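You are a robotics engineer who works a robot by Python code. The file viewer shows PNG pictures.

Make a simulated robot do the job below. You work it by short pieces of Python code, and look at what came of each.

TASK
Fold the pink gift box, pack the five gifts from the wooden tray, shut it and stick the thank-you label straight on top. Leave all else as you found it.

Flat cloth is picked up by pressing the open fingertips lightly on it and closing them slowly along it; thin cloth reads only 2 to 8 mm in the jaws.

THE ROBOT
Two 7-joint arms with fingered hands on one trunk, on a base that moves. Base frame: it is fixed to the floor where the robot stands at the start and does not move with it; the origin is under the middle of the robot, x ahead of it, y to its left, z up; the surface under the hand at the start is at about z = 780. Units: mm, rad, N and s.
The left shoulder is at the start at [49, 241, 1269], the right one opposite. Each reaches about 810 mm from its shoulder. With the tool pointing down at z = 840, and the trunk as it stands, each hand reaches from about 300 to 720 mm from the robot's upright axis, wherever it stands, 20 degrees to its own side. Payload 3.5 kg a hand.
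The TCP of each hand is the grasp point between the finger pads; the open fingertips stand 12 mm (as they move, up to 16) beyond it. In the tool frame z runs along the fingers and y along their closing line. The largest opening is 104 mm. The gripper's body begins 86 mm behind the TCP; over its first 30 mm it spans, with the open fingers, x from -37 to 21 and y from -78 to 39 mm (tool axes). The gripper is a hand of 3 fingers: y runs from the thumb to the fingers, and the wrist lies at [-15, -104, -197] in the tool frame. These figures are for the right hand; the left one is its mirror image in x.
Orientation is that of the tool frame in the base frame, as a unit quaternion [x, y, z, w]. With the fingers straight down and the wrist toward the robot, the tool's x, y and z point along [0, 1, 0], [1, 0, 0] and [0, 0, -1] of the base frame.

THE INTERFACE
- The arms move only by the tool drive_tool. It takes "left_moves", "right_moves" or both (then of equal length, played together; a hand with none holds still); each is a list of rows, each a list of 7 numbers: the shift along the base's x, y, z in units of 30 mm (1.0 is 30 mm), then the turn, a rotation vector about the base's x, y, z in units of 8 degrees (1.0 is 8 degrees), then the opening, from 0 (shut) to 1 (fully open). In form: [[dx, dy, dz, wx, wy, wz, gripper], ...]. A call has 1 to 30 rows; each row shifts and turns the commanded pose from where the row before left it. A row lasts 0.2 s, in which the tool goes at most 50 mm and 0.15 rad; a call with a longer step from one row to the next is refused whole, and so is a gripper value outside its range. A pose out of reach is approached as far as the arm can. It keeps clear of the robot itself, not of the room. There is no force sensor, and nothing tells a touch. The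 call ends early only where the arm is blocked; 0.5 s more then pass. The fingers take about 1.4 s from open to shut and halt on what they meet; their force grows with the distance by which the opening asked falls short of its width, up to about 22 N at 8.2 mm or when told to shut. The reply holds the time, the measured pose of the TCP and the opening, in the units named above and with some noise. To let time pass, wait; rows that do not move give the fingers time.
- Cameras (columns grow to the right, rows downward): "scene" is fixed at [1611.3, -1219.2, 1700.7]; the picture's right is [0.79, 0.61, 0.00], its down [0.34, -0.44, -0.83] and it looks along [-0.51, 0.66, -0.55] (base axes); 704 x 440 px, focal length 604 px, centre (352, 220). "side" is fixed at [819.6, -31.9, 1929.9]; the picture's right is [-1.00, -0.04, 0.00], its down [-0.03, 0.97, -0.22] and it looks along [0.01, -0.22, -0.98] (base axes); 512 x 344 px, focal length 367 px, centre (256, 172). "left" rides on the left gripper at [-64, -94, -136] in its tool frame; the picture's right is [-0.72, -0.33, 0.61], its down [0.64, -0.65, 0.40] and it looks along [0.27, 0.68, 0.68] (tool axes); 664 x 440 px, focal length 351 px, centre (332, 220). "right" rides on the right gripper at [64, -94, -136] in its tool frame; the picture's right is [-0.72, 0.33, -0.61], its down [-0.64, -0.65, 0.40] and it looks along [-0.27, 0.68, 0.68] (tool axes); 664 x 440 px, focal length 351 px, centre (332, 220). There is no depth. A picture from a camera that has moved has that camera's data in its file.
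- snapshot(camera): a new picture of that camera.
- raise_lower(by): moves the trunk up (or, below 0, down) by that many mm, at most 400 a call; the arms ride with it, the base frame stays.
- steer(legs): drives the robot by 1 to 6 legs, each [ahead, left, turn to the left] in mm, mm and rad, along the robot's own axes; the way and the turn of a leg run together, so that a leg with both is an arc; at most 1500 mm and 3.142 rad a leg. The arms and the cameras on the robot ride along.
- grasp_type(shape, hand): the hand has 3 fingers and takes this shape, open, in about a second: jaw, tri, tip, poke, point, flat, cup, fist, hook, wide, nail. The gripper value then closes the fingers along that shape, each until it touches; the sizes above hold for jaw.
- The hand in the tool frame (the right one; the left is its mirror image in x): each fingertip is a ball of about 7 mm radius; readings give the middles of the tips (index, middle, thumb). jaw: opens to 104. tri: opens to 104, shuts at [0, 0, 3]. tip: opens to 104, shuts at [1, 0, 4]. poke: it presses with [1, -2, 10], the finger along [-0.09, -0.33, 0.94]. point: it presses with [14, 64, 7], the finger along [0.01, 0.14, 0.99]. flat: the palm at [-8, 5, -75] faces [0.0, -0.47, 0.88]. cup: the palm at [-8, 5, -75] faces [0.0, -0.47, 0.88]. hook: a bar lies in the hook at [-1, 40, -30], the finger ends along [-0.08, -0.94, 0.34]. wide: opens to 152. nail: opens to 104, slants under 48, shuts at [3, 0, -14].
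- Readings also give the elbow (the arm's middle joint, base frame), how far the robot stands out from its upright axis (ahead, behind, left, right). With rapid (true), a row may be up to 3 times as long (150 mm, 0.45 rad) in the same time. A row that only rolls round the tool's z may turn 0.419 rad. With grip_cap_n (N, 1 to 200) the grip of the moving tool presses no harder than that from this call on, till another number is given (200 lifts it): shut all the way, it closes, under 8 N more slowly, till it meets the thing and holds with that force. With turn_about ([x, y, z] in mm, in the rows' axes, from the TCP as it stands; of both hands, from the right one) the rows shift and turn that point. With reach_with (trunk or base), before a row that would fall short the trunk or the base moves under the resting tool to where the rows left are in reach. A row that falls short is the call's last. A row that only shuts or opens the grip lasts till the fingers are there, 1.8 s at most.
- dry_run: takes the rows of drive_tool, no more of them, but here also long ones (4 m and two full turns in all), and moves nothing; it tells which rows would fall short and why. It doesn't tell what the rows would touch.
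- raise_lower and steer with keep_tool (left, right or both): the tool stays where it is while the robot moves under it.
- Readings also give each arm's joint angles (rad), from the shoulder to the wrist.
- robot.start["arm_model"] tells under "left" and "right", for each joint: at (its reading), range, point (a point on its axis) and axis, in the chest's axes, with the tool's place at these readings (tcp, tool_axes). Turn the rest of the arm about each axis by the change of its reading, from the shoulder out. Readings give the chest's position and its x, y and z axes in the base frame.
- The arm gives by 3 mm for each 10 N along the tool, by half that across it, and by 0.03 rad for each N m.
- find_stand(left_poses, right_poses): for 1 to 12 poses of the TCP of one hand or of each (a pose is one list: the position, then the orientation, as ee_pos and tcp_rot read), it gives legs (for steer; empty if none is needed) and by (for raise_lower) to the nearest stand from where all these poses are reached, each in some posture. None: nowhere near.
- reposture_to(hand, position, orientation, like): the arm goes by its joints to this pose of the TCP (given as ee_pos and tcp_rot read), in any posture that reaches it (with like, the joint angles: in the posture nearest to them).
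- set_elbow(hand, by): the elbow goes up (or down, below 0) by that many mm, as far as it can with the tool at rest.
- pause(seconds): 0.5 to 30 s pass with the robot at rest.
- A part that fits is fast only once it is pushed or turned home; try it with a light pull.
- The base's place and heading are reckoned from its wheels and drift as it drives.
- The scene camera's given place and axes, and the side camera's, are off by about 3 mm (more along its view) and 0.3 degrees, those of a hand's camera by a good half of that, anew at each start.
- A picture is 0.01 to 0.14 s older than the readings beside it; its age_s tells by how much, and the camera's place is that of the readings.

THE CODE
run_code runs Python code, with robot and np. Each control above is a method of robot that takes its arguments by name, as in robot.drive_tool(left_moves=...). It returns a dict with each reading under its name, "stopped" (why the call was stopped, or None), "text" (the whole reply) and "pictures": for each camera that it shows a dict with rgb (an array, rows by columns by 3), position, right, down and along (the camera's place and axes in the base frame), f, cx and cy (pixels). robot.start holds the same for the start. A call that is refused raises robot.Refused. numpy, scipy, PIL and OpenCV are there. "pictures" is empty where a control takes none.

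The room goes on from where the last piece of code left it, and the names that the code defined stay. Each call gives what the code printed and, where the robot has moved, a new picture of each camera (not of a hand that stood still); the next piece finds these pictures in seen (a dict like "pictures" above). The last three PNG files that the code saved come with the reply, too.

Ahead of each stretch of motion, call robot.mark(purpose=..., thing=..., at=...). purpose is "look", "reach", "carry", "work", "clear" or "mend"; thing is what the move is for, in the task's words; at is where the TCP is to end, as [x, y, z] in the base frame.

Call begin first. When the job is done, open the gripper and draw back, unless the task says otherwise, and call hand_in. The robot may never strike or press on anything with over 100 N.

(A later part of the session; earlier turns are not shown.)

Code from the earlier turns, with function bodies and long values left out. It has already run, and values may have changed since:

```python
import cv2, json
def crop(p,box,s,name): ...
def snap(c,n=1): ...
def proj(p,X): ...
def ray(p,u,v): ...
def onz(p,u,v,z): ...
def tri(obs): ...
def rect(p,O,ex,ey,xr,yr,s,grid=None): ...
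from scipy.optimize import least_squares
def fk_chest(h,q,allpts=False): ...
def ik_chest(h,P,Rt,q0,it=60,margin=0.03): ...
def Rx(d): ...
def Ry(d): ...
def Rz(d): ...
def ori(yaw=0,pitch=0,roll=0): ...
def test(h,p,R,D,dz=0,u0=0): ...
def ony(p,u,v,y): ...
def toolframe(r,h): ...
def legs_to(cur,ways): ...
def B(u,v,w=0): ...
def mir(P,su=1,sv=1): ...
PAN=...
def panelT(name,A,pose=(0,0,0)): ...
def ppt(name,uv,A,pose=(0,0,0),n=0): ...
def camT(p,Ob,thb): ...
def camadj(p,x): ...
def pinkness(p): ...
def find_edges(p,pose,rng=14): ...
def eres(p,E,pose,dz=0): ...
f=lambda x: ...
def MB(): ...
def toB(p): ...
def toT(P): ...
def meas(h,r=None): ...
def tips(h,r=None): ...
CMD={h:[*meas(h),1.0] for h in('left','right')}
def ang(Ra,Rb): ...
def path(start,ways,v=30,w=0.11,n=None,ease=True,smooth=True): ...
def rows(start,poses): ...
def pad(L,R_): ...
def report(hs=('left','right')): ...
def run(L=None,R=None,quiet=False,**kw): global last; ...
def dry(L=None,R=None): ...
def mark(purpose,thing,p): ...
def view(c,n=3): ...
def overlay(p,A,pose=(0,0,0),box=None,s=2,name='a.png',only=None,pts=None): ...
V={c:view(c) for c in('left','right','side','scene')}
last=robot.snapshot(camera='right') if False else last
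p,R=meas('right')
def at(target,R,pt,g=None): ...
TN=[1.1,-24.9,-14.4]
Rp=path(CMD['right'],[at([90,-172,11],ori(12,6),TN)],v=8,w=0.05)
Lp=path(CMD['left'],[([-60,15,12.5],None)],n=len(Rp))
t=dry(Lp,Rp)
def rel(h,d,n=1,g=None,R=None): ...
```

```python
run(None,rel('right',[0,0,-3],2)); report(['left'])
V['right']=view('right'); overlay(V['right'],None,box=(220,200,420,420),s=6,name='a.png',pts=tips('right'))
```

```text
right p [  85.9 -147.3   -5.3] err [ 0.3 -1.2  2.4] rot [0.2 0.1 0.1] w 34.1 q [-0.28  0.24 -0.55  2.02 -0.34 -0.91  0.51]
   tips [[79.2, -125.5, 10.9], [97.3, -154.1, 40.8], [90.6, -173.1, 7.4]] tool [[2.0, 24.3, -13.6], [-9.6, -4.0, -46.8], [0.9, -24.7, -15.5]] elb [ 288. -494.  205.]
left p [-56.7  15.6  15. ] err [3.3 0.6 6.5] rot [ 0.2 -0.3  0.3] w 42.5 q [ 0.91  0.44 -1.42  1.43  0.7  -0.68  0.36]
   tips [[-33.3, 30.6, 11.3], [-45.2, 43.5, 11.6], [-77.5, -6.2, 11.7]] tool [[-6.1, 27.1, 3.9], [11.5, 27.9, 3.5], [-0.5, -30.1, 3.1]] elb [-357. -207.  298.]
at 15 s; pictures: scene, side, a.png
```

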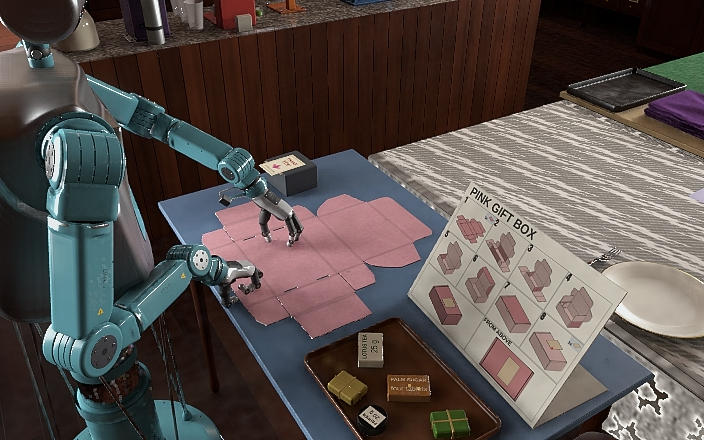

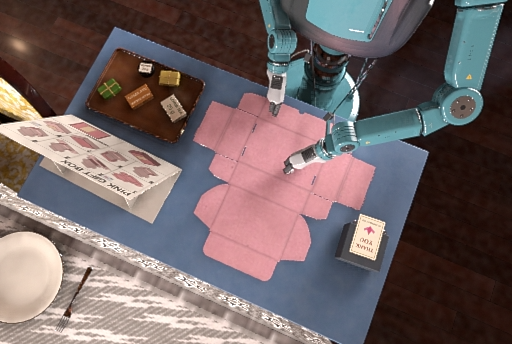

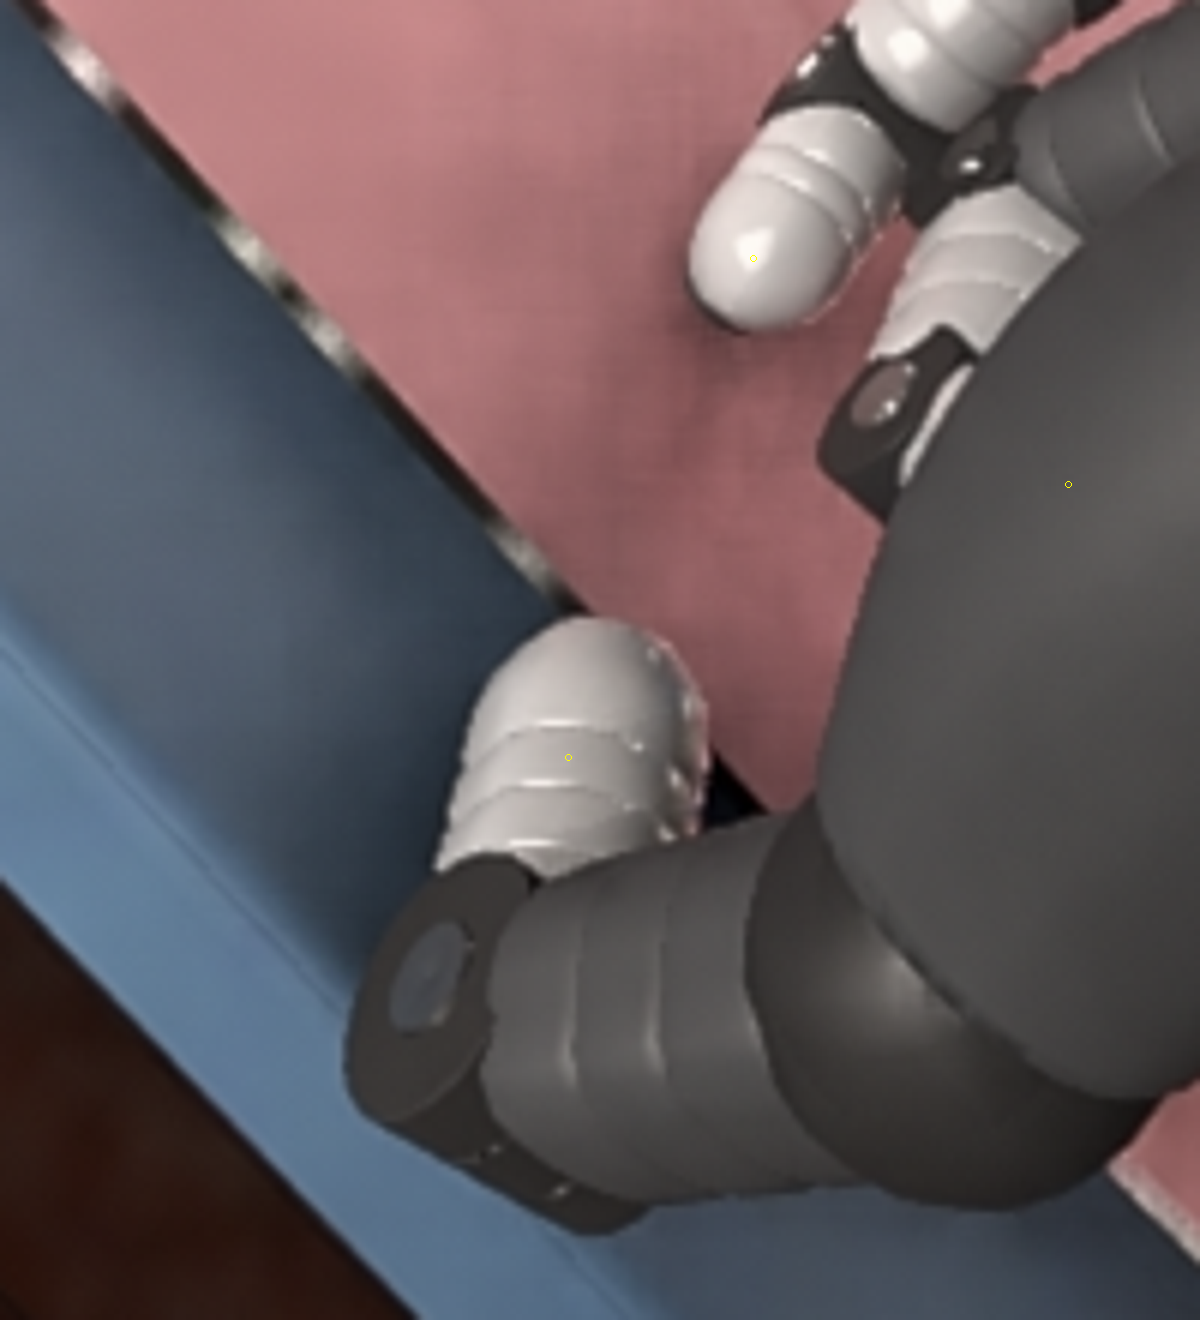

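```python
run(None,rel('right',[0,12,0.7],4)); report(['left'])
V['right']=view('right'); overlay(V['right'],{},box=(120,100,420,420),s=4,name='a.png',pts=tips('right'))
```

```text
right p [  86.3 -136.3   -3.5] err [ 0.6 -2.2  3.5] rot [-0.1  0.1  0.3] w 34.2 q [-0.25  0.23 -0.55  2.01 -0.31 -0.93  0.5 ]
   tips [[79.5, -114.4, 12.6], [97.6, -142.8, 42.6], [91.0, -164.7, 7.5]] tool [[2.0, 24.3, -13.6], [-9.6, -4.0, -46.8], [1.4, -27.5, -13.9]] elb [ 286. -483.  199.]
left p [-57.1  15.1  15. ] err [2.9 0.1 6.5] rot [0.  0.  0.2] w 42.2 q [ 0.91  0.43 -1.43  1.43  0.7  -0.69  0.36]
   tips [[-32.3, 31.3, 11.4], [-45.5, 43.0, 11.5], [-78.1, -4.0, 12.5]] tool [[-6.1, 28.9, 3.6], [11.5, 27.9, 3.5], [1.5, -28.4, 2.5]] elb [-355. -205.  299.]
at 16 s; pictures: scene, right, side, a.png
```

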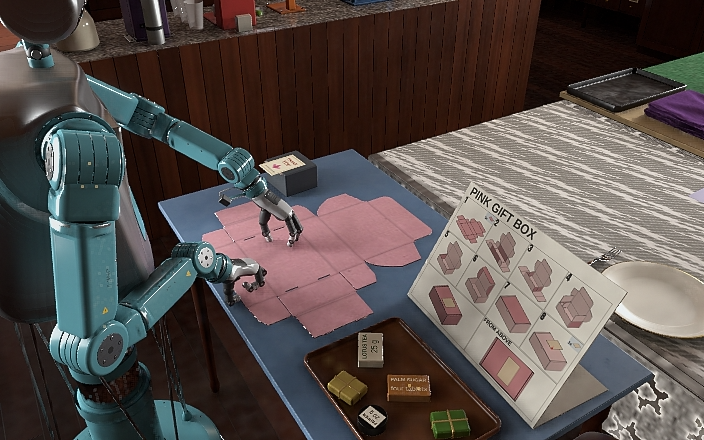

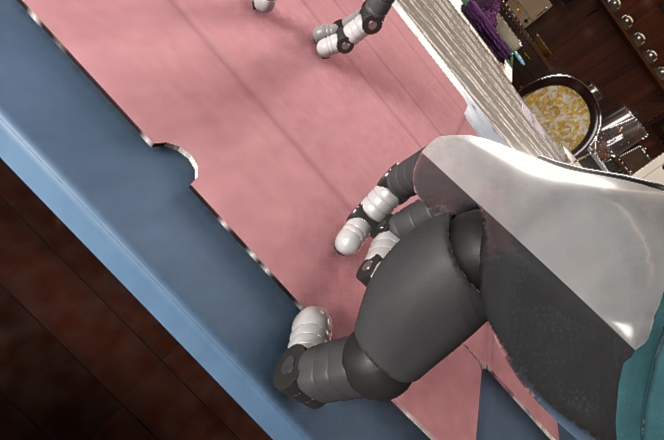

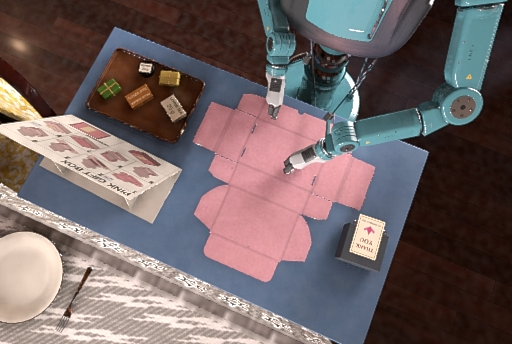

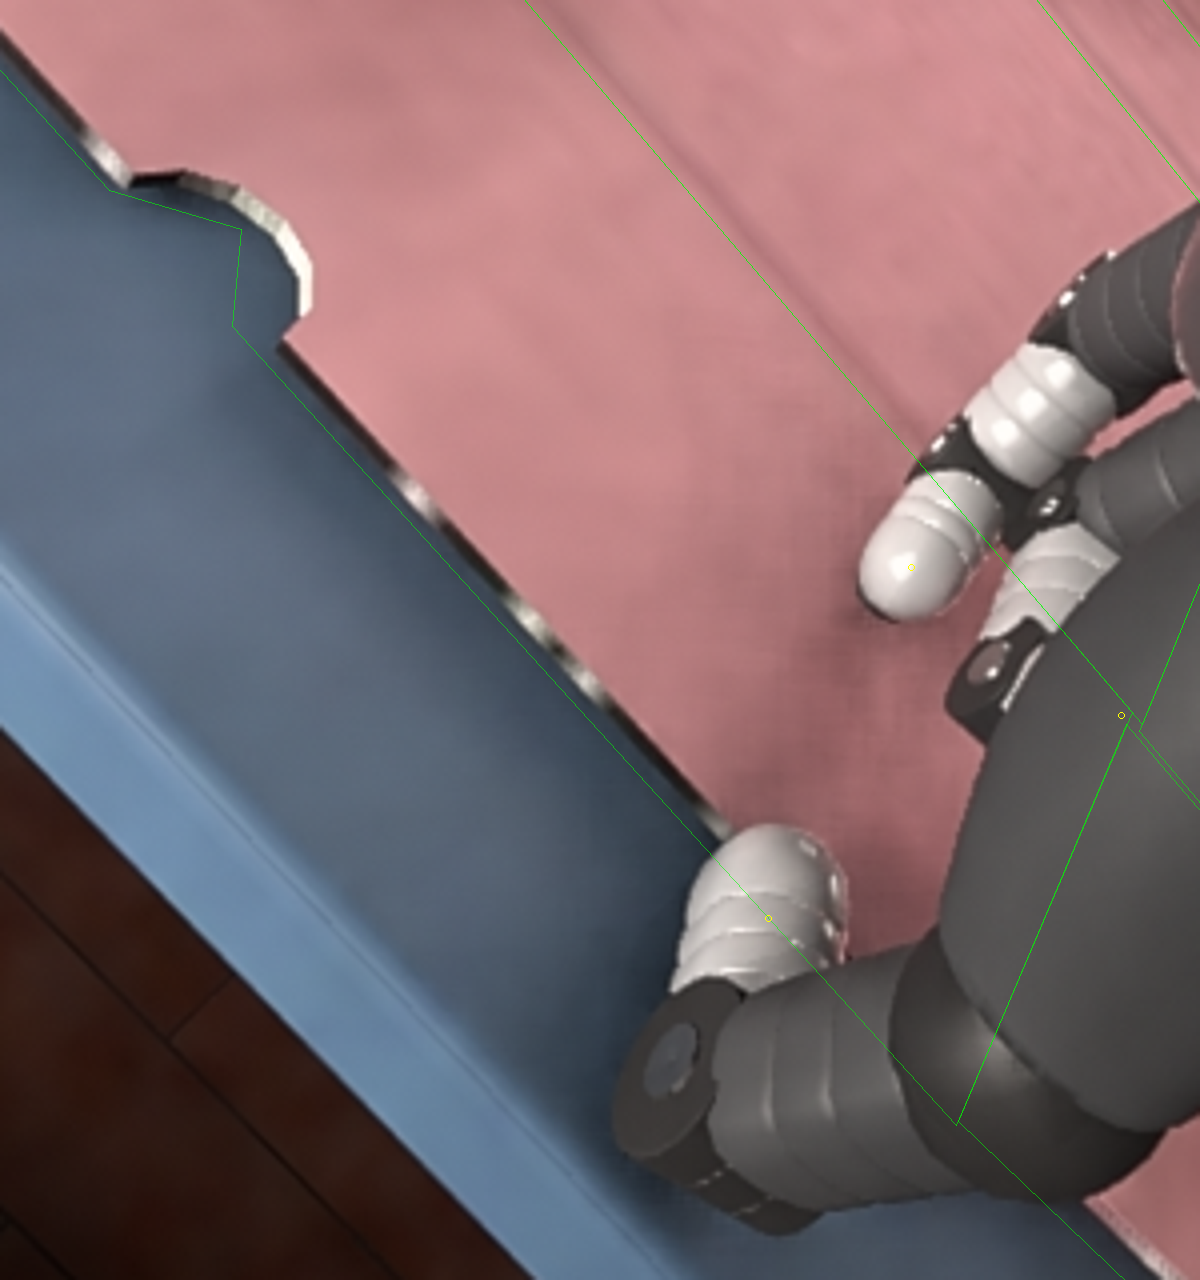

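```python
def fitflat(pose0,cams=('side','scene'),sel=None):
    D=[]
    for c in cams:
        p=view(c); E=find_edges(p,pose0)
        if sel is not None: E=E[sel(E)]
        D.append((p,E))
    s=least_squares(lambda x:np.concatenate([eres(p,E,x) for p,E in D]),np.array(pose0,float)+1e-3,loss='soft_l1'); print('pose',s.x,[len(E) for p,E in D],np.std(s.fun)); return s.x
pose=fitflat((0,0,0))
run(None,rel('right',[0,2.5,13],4))
V['right']=view('right'); overlay(V['right'],{},pose,box=(120,100,420,420),s=4,name='a.png',pts=tips('right'))
```

```text
pose [-0.21  1.93  0.42] [127, 116] 0.7197841873933644
right p [  85.6 -130.1    5.5] err [-0.   1.5 -0.5] rot [0.  0.2 0.1] w 33.4 q [-0.23  0.23 -0.55  2.03 -0.3  -0.95  0.49]
   tips [[78.9, -108.3, 21.6], [97.0, -136.8, 51.6], [88.9, -154.0, 17.8]] tool [[2.0, 24.3, -13.6], [-9.6, -4.0, -46.8], [1.8, -22.7, -14.8]] elb [ 287. -480.  199.]
at 17 s; pictures: scene, right, left, side, a.png
```

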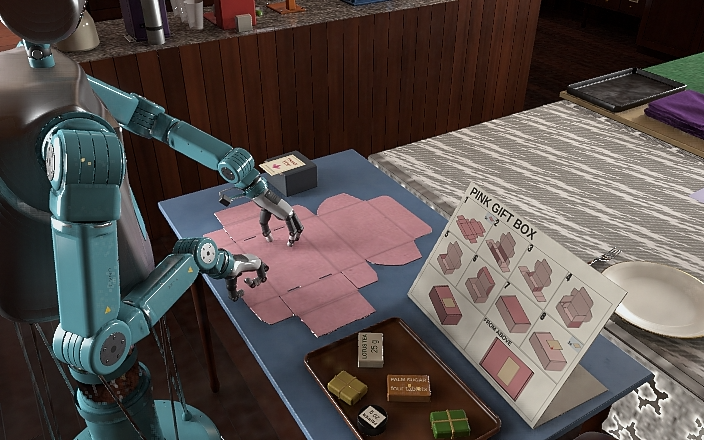

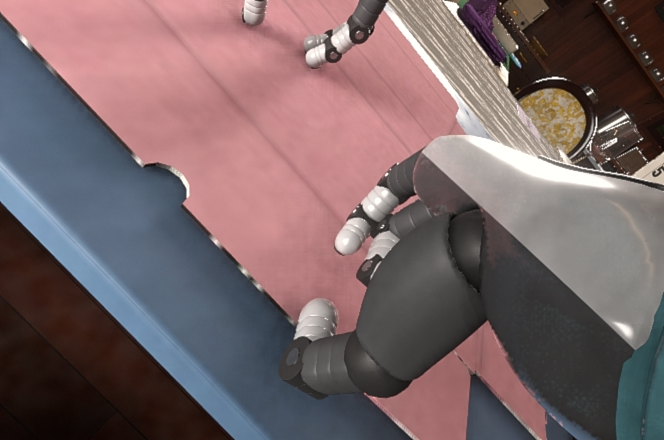

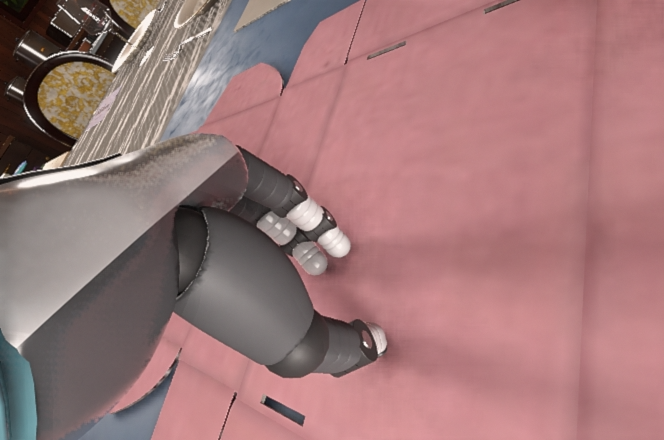

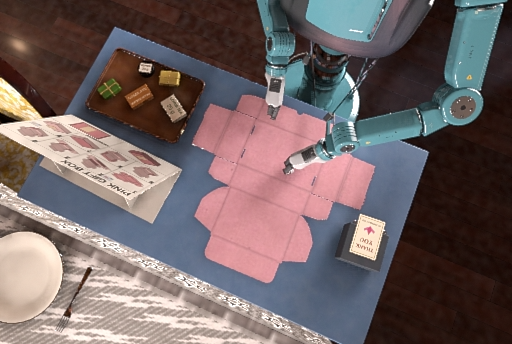

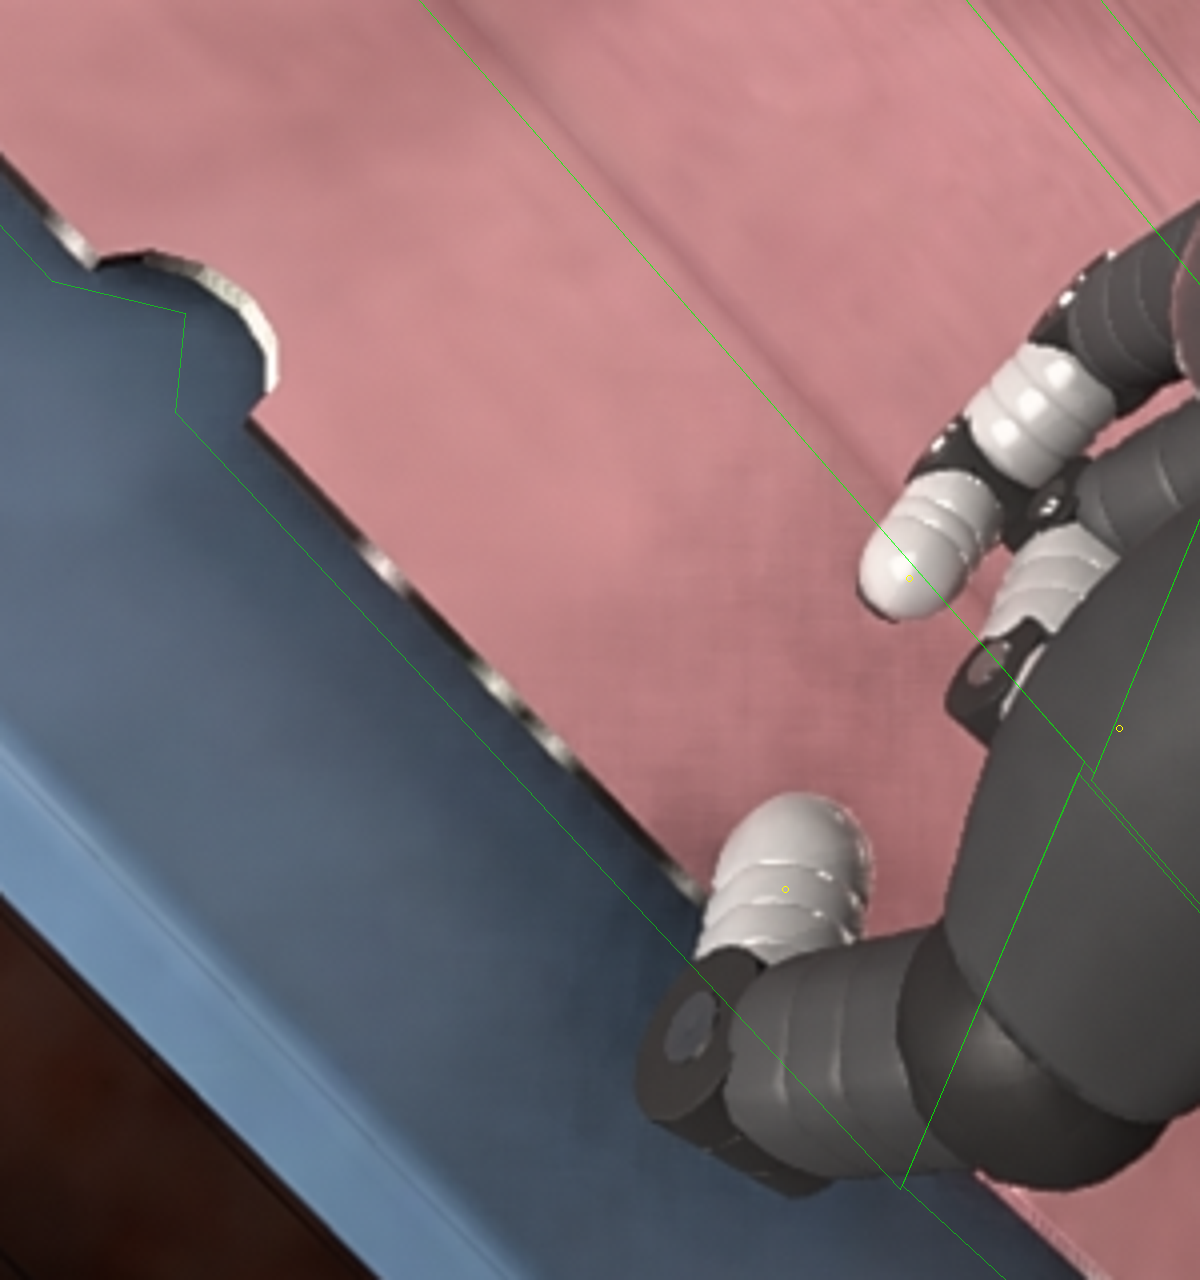

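```python
pose=fitflat((0,4,1.))
def chest(r=None):
    r=r or last; return toT(r['chest position']),MB().T@np.array(r['chest axes']).T
def ikT(h,p,R,q0=None,shift=(0,0,0)):
    c,C=chest(); c=c+shift
    q,e,er=ik_chest(h,C.T@(np.asarray(p)-c),C.T@R,last[h+'_joint angles'] if q0 is None else q0)
    return q,e,er,C@fk_chest(h,q,True)[2][3]+c
def caps(a,b,r,n=5): return [(np.array(a)*(1-t)+np.array(b)*t,r) for t in np.linspace(0,1,n)]
BODY={'wrist':caps([-15,-104,-197],[-15,-104,-197],48,1)+caps([-15,-90,-180],[-15,-62,-150],36,3),'palm':caps([-8,-50,-125],[-3,15,-76],23,5),'cam':caps([64,-94,-136],[70,-110,-152],20,2)+caps([60,-105,-152],[15,-70,-150],9,4),'thenar':caps([8,-28,-88],[10,-35,-60],14,3)}
def spheres(h,p,R,el=None):
    m=np.array([1 if h=='right' else -1,1,1]); S=[(k,p+R@(c*m),r) for k in BODY for c,r in BODY[k]]
    if el is not None: S+=[('fore',c,r) for c,r in caps(p+R@(np.array([-15,-104,-197])*m),el,40,8)]
    return S
def pdist(name,X,A,pose,Tm=None):
    R,t=panelT(name,A,pose)
    if Tm is not None: R,t=Tm[0]@R,Tm[0]@t+Tm[1]
    l=R.T@(X-t); d=-cv2.pointPolygonTest(np.float32(PAN[name][3]),(float(l[0]),float(l[1])),True)
    return np.hypot(max(d,0),l[2])
def clear(S,A,pose,Tm=None,top=3):
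    o={}
    for k,c,r in S:
        for n in PAN:
            d=pdist(n,c,A,pose,Tm)-r
            if d<o.get(k,(1e9,))[0]:o[k]=(round(d),n)
        if c[1]>-190-r and c[2]-r<o[k][0]: o[k]=(round(c[2]-r),'table')
    return sorted(o.items(),key=lambda x:x[1][0])[:top]
pb=(0,-148,0)
for yaw,pit in[(-20,0),(-35,0),(-50,0)]:
  for dz in(-40,-80):
    Rl=ori(yaw,pit); p=at([-70,108-148,9],Rl,[0,-59,2])[0]
    q,e,er,el=ikT('left',p,Rl,shift=(0,-130,dz)); q1,e1,er1,_=ikT('left',p+[0,150,0],Rl,shift=(0,0,dz))
    print(yaw,dz,p.round(),q,round(e),round(e1),el.round())
    for tilt in(45,55,65):
        c=np.array([0,81.5-148,1]); M=Rx(-tilt); print('    ',tilt,clear(spheres('left',p,Rl,el),{'K':tilt,'F':10},pb,(M,c-M@c)))
```

```text
pose [0.04 4.59 1.3 ] [127, 115] 0.7375321107811825
-20 -40 [-50.  15.  11.] [ 1.04  0.1  -1.23  0.86  0.63 -0.77  0.52] 0 0 [-257. -297.  283.]
     45 [('fore', (38, 'eFL')), ('thenar', (56, 'K')), ('cam', (62, 'base'))]
     55 [('fore', (3, 'eFL')), ('cam', (36, 'F')), ('thenar', (56, 'K'))]
     65 [('fore', (-23, 'eFL')), ('cam', (6, 'F')), ('wrist', (24, 'F'))]
-20 -80 [-50.  15.  11.] [ 1.08  0.16 -1.22  1.02  0.64 -0.89  0.56] 0 0 [-275. -291.  254.]
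     45 [('fore', (27, 'eFL')), ('thenar', (56, 'K')), ('cam', (62, 'base'))]
     55 [('fore', (-5, 'eFL')), ('cam', (36, 'F')), ('thenar', (56, 'K'))]
     65 [('fore', (-24, 'eFL')), ('cam', (6, 'F')), ('wrist', (24, 'F'))]
-35 -40 [-36.   8.  11.] [ 1.07  0.1  -1.27  0.8   0.94 -0.68  0.1 ] 0 0 [-256. -292.  291.]
     45 [('fore', (45, 'eFL')), ('cam', (55, 'base')), ('thenar', (56, 'K'))]
     55 [('fore', (10, 'eFL')), ('cam', (27, 'F')), ('thenar', (56, 'K'))]
     65 [('fore', (-15, 'eFL')), ('cam', (-3, 'F')), ('wrist', (32, 'F'))]
-35 -80 [-36.   8.  11.] [ 1.11  0.17 -1.27  0.97  0.91 -0.79  0.19] 0 0 [-276. -286.  263.]
     45 [('fore', (35, 'eFL')), ('cam', (55, 'base')), ('thenar', (56, 'K'))]
     55 [('fore', (3, 'eFL')), ('cam', (27, 'F')), ('thenar', (56, 'K'))]
     65 [('fore', (-26, 'eFL')), ('cam', (-3, 'F')), ('wrist', (32, 'F'))]
-50 -40 [-25.  -2.  11.] [ 1.09  0.07 -1.27  0.7   1.26 -0.69 -0.4 ] 0 0 [-246. -288.  297.]
     45 [('fore', (50, 'eFL')), ('cam', (51, 'base')), ('thenar', (56, 'K'))]
     55 [('fore', (17, 'eFL')), ('cam', (22, 'F')), ('thenar', (54, 'base'))]
     65 [('fore', (-14, 'eFL')), ('cam', (-8, 'F')), ('wrist', (43, 'F'))]
-50 -80 [-25.  -2.  11.] [ 1.14  0.15 -1.29  0.89  1.2  -0.77 -0.25] 0 0 [-271. -282.  269.]
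     45 [('fore', (41, 'eFL')), ('cam', (51, 'base')), ('thenar', (56, 'K'))]
     55 [('fore', (9, 'eFL')), ('cam', (22, 'F')), ('thenar', (54, 'base'))]
     65 [('fore', (-25, 'eFL')), ('cam', (-8, 'F')), ('wrist', (43, 'F'))]
at 17 s; pictures: none, as the robot has not moved
```

```python
mark('reach','pink gift box',[-36,160,10])
last=robot.raise_lower(by=-50,keep_tool='both'); print(last['stopped'],last['chest position'],last['chest axes']); report()
def bx(pose,u,v,w=0): return Rz(pose[2])@np.array([u,v,0.])+[pose[0],pose[1],w]
Rl=ori(-35+pose[2],0); pK=at(bx(pose,-60,110,9),Rl,[0,-59,2])[0]; pK[2]=7.5
Lp=path(CMD['left'],[(CMD['left'][0]+[0,8,22],None,0.5),(pK+[0,-12,24],Rl,1.0),(pK+[0,0,7],Rl,1.0)],v=22)
Lp+=path(Lp[-1],[(pK,None)],n=2)
t=dry(Lp)
if 'short' not in t: run(Lp)
```

```text
None [584.1, -746.2, 1220.2] [[0.3565, 0.9272, -0.1152], [-0.9334, 0.3589, 0.0001], [0.0414, 0.1075, 0.9933]]
left p [-56.8  16.8  14.8] err [3.2 1.8 6.3] rot [ 0.3 -0.2  0.2] w 40.4 q [ 0.99  0.51 -1.39  1.64  0.7  -0.83  0.43]
   tips [[-33.8, 31.1, 10.9], [-45.2, 44.7, 11.5], [-77.0, -3.4, 11.5]] tool [[-6.2, 26.3, 4.1], [11.5, 27.9, 3.5], [0.1, -28.6, 3.1]] elb [-377. -193.  262.]
right p [  85.6 -131.4    5.4] err [-0.   0.2 -0.6] rot [0.1 0.1 0.1] w 33.4 q [-0.23  0.24 -0.56  2.23 -0.29 -1.12  0.44]
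   tips [[78.9, -109.6, 21.5], [96.9, -138.1, 51.5], [90.6, -157.0, 17.4]] tool [[2.0, 24.3, -13.6], [-9.6, -4.0, -46.8], [0.5, -24.7, -14.7]] elb [ 287. -477.  151.]
dry 12 every row is in reach
left fingertips at the last pose, as now bent (base frame): [[810.0, -186.0, 784.0], [802.0, -171.0, 784.0], [762.0, -212.0, 785.0]]
left p [-25.8 165.   12.1] err [3.9 2.7 4.6] rot [ 0.6 -0.5 -0.1] w 96.0 q [ 1.14  0.04 -1.27  0.72  0.96 -0.67  0.09]
   tips [[9.3, 206.1, 8.2], [-3.7, 218.5, 9.7], [-58.9, 115.3, 10.0]] tool [[-6.3, 53.6, 4.7], [11.4, 56.7, 3.2], [-0.1, -59.7, 1.2]] elb [-242. -145.  289.]
at 22 s; pictures: scene, left, side
```

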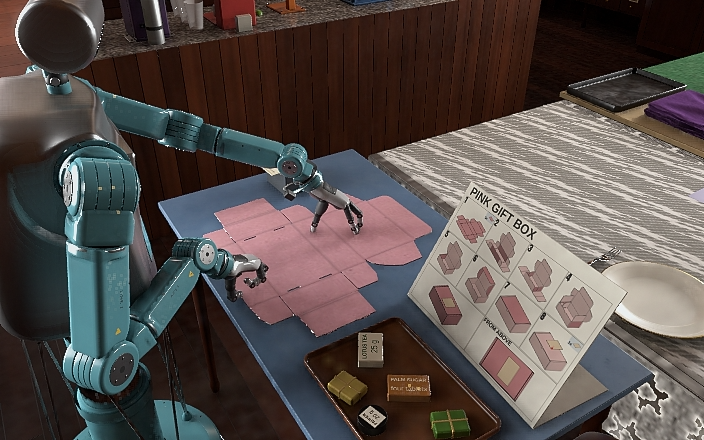

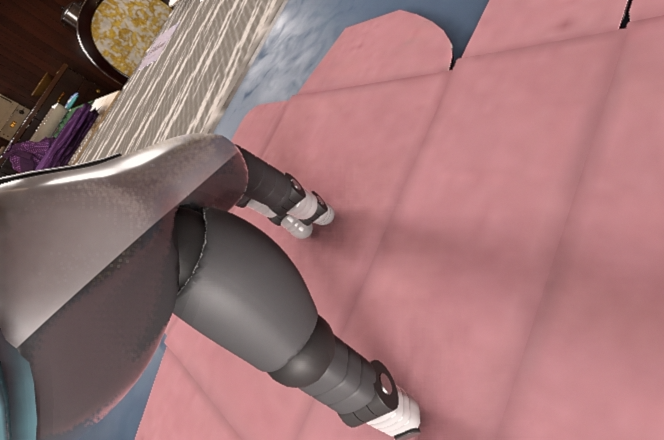

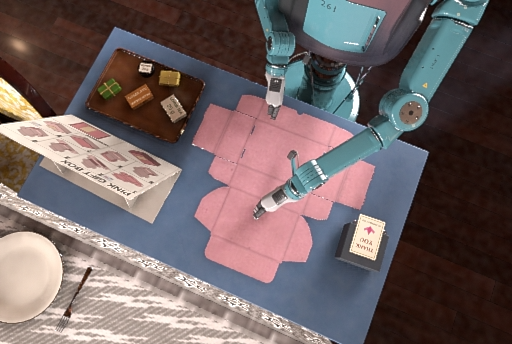

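```python
def moved(P,pose0,pose1):
    M=Rz(pose1[2]-pose0[2]); return (M@(P[0]-[pose0[0],pose0[1],0])+[pose1[0],pose1[1],0],M@P[1],P[2])
pose=fitflat(pose)
tg=moved(CMD['left'],pose,(0,-100,0))
mark('work','pink gift box',tg[0])
run(path(CMD['left'],[tg],v=16))
pose=fitflat((0,-100,0))
overlay(view('side'),{},pose,box=(170,20,420,290),s=4)
```

```text
pose [0.32 5.21 1.3 ] [128, 115] 0.5886801899154361
left p [-24.1  61.1  12.7] err [2.3 3.4 5.2] rot [ 1.2 -0.5  0.4] w 94.3 q [ 0.99  0.33 -1.34  1.44  0.57 -0.88  0.59]
   tips [[13.7, 105.5, 11.4], [-1.0, 116.6, 9.9], [-57.1, 12.1, 10.0]] tool [[-6.0, 58.0, 2.6], [12.4, 58.8, 4.2], [-0.6, -59.1, 1.4]] elb [-324. -174.  254.]
pose [ -25.33 -101.5    -5.03] [2, 2] 0.164821046137223
at 31 s; pictures: scene, left, side, a.png
```

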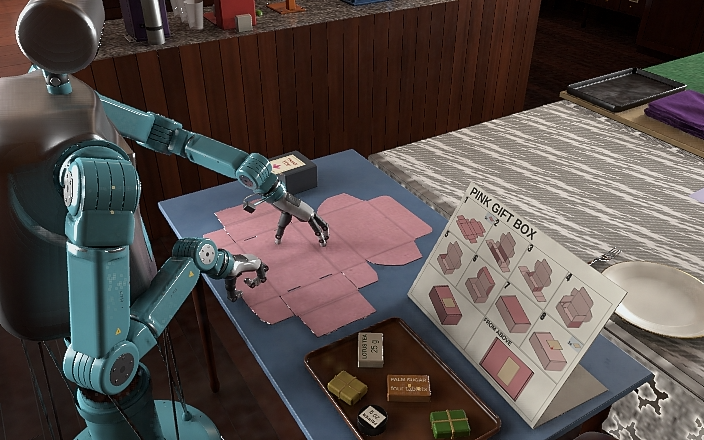

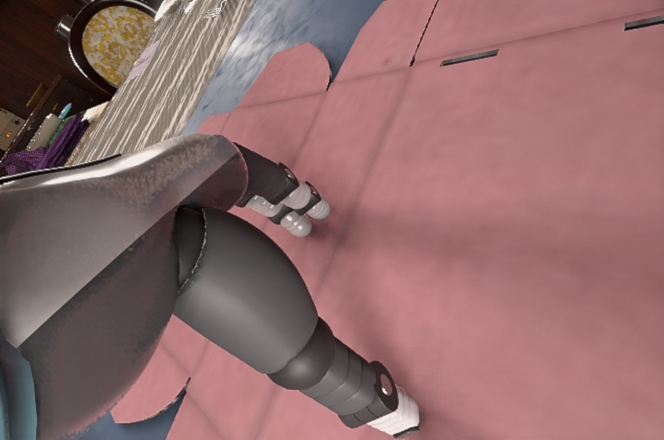

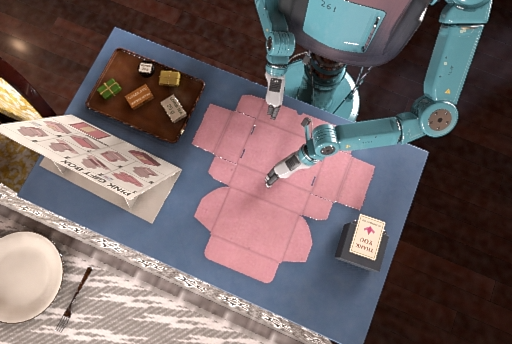

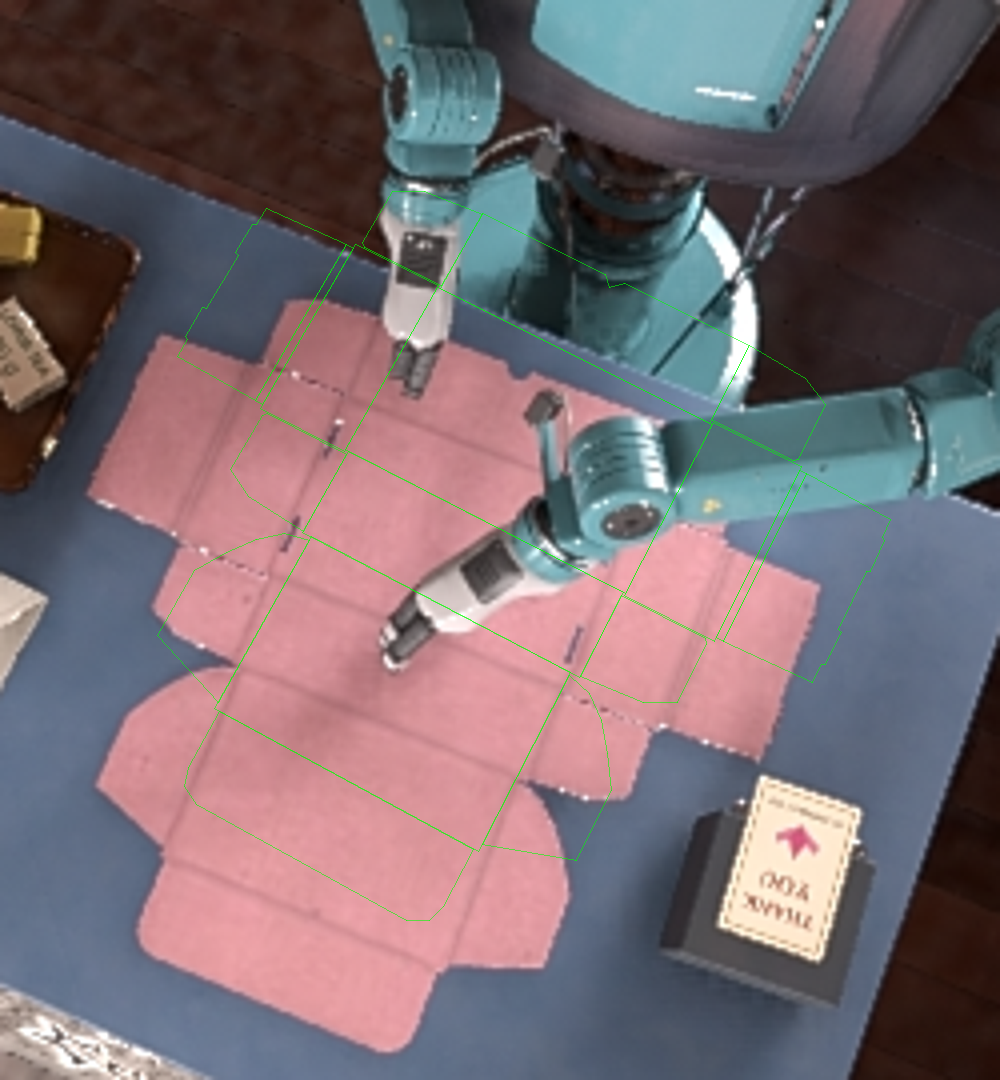

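```python
pose=fitflat((0,5,1.3))
TJ=[0,-59.2,2]
Rl=ori(-22,14); pK=at(bx(pose,0,105,9.5-1-4),Rl,TJ)[0]-[2,1,0]
Lp=path(CMD['left'],[(CMD['left'][0]+[4,8,20],None),(pK+[-4,-8,20],Rl),(pK+[0,0,7],Rl)],v=22)
Lp+=path(Lp[-1],[(pK,None)],n=2); Lp+=[Lp[-1]]
Lp+=path(Lp[-1],[(pK+[0,-35,0],None)],n=4)
t=dry(Lp)
if 'short' not in t:
    mark('mend','pink gift box',Lp[-1][0]); run(Lp)
pose=fitflat((0,-28,1.3)); pose0=fitflat((0,5,1.3))
```

```text
pose [0.33 5.17 1.29] [126, 109] 0.6757641508381439
dry 14 every row is in reach
left fingertips at the last pose, as now bent (base frame): [[859.0, -210.0, 813.0], [848.0, -197.0, 812.0], [776.0, -288.0, 786.0]]
left p [ 18.6 128.4  25.1] err [1.2 1.4 4.3] rot [ 0.   0.3 -0.1] w 90.5 q [ 0.96  0.13 -1.26  1.19  0.17 -0.78  0.9 ]
   tips [[45.2, 178.5, 37.0], [30.3, 186.4, 36.6], [-1.5, 77.6, 10.5]] tool [[-5.8, 57.7, 2.0], [11.0, 59.2, 2.9], [-0.6, -56.5, 1.1]] elb [-266. -176.  244.]
pose [  0.75 -32.83   1.09] [44, 39] 2.2651306988114093
pose [0.27 3.59 1.16] [129, 114] 0.5968540677679463
at 46 s; pictures: scene, left, side
```

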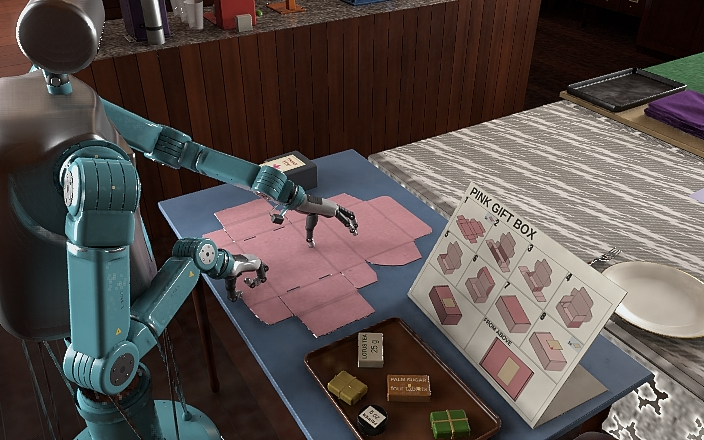

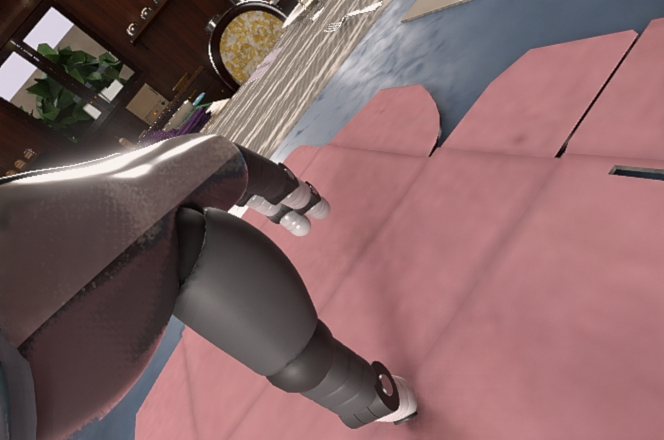

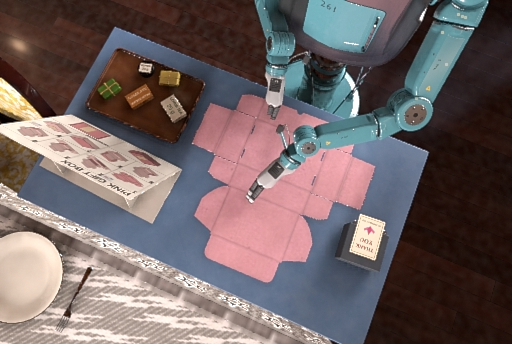

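```python
pose=pose0
IN=[2,24,-13.7]
Rl=ori(-15,14); Rr=ori(5,-8)
pl=at([-234,90,4.5],Rl,TJ)[0]; pr=at([240,101,4.5],Rr,IN)[0]
Lp=path(CMD['left'],[(CMD['left'][0]+[-12,0,20],None),(pl+[14,0,24],Rl),(pl+[0,0,8],Rl)],n=13)
Rp=path(CMD['right'],[(CMD['right'][0]+[10,15,16],None),(pr+[-10,-14,26],Rr),(pr+[0,0,8],Rr)],n=13)
Lp+=path(Lp[-1],[(pl,None)],n=2); Rp+=path(Rp[-1],[(pr,None)],n=2)
t=dry(Lp,Rp)
if 'short' not in t:
    mark('reach','pink gift box',pr); run(Lp,Rp)
```

```text
dry 15 every row is in reach
left fingertips at the last pose, as now bent (base frame): [[642.0, -100.0, 814.0], [629.0, -89.0, 813.0], [572.0, -184.0, 786.0]]
right fingertips at the last pose, as now bent (base frame): [[1011.0, -352.0, 784.0], [1015.0, -377.0, 821.0], [998.0, -398.0, 792.0]]
left p [-217.8  143.4   22.4] err [ 1.5 -1.6  1.6] rot [ 0.1 -0.  -0.2] w 98.8 q [ 0.91  0.66 -1.19  1.4   0.4  -0.57  0.79]
   tips [[-197.4, 196.4, 34.5], [-213.2, 202.4, 34.0], [-232.8, 88.5, 6.0]] tool [[-5.8, 57.7, 2.0], [11.0, 59.2, 2.9], [0.1, -59.2, 2.1]] elb [-416. -220.  266.]
right p [243.6  76.9  -5.4] err [-0.6  1.3  0.3] rot [0.3 0.1 0.1] w 33.4 q [ 0.47  0.33 -0.25  1.49  0.32 -1.25  0.14]
   tips [[239.6, 101.2, 5.4], [253.0, 80.0, 41.5], [245.1, 54.4, 12.5]] tool [[1.8, 22.9, -14.0], [-9.6, -4.0, -46.8], [0.5, -24.7, -14.7]] elb [ 319. -269.  177.]
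at 52 s; pictures: scene, right, left, side
```

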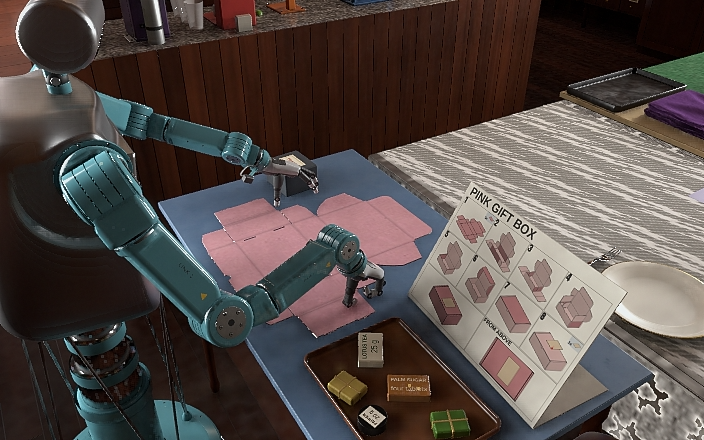

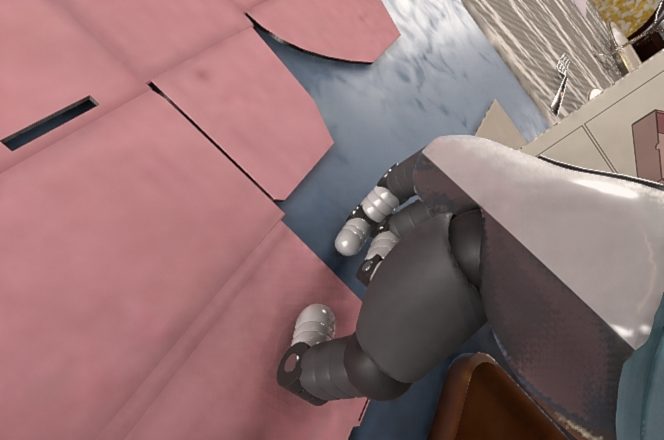

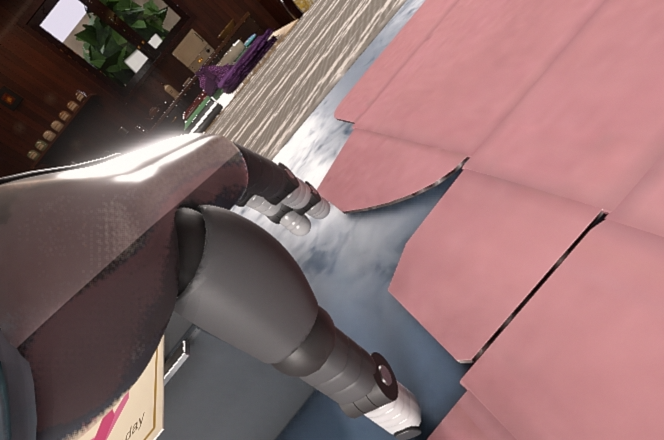

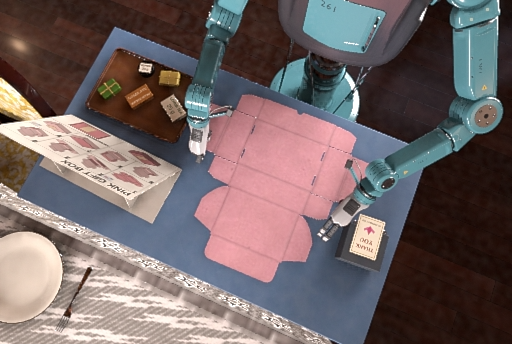

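```python
run(rel('left',[0,0,-3],2),rel('right',[0,0,-3],2))
V={c:view(c,1) for c in('left','right')}
overlay(V['left'],{},pose,box=(300,100,664,440),s=4,name='a.png',pts=tips('left'))
overlay(V['right'],{},pose,box=(0,0,440,440),s=3,name='b.png',pts=tips('right'))
```

```text
left p [-216.5  144.2   21.4] err [ 2.7 -0.8  3.6] rot [-0.2  0.2 -0.2] w 98.8 q [ 0.92  0.66 -1.2   1.39  0.41 -0.57  0.78]
   tips [[-196.1, 197.3, 33.2], [-211.8, 203.3, 32.7], [-231.8, 88.2, 6.0]] tool [[-5.8, 57.7, 2.0], [11.0, 59.2, 2.9], [0.0, -60.1, 1.1]] elb [-415. -220.  267.]
right p [244.1  77.6  -5.7] err [-0.2  2.   3. ] rot [0.7 0.2 0.3] w 33.5 q [ 0.47  0.33 -0.25  1.49  0.33 -1.24  0.14]
   tips [[239.3, 102.5, 5.7], [253.5, 80.5, 41.2], [245.7, 55.1, 12.0]] tool [[2.5, 23.6, -14.5], [-9.6, -4.0, -46.8], [0.5, -24.7, -14.7]] elb [ 313. -273.  178.]
at 53 s; pictures: scene, side, a.png, b.png
```

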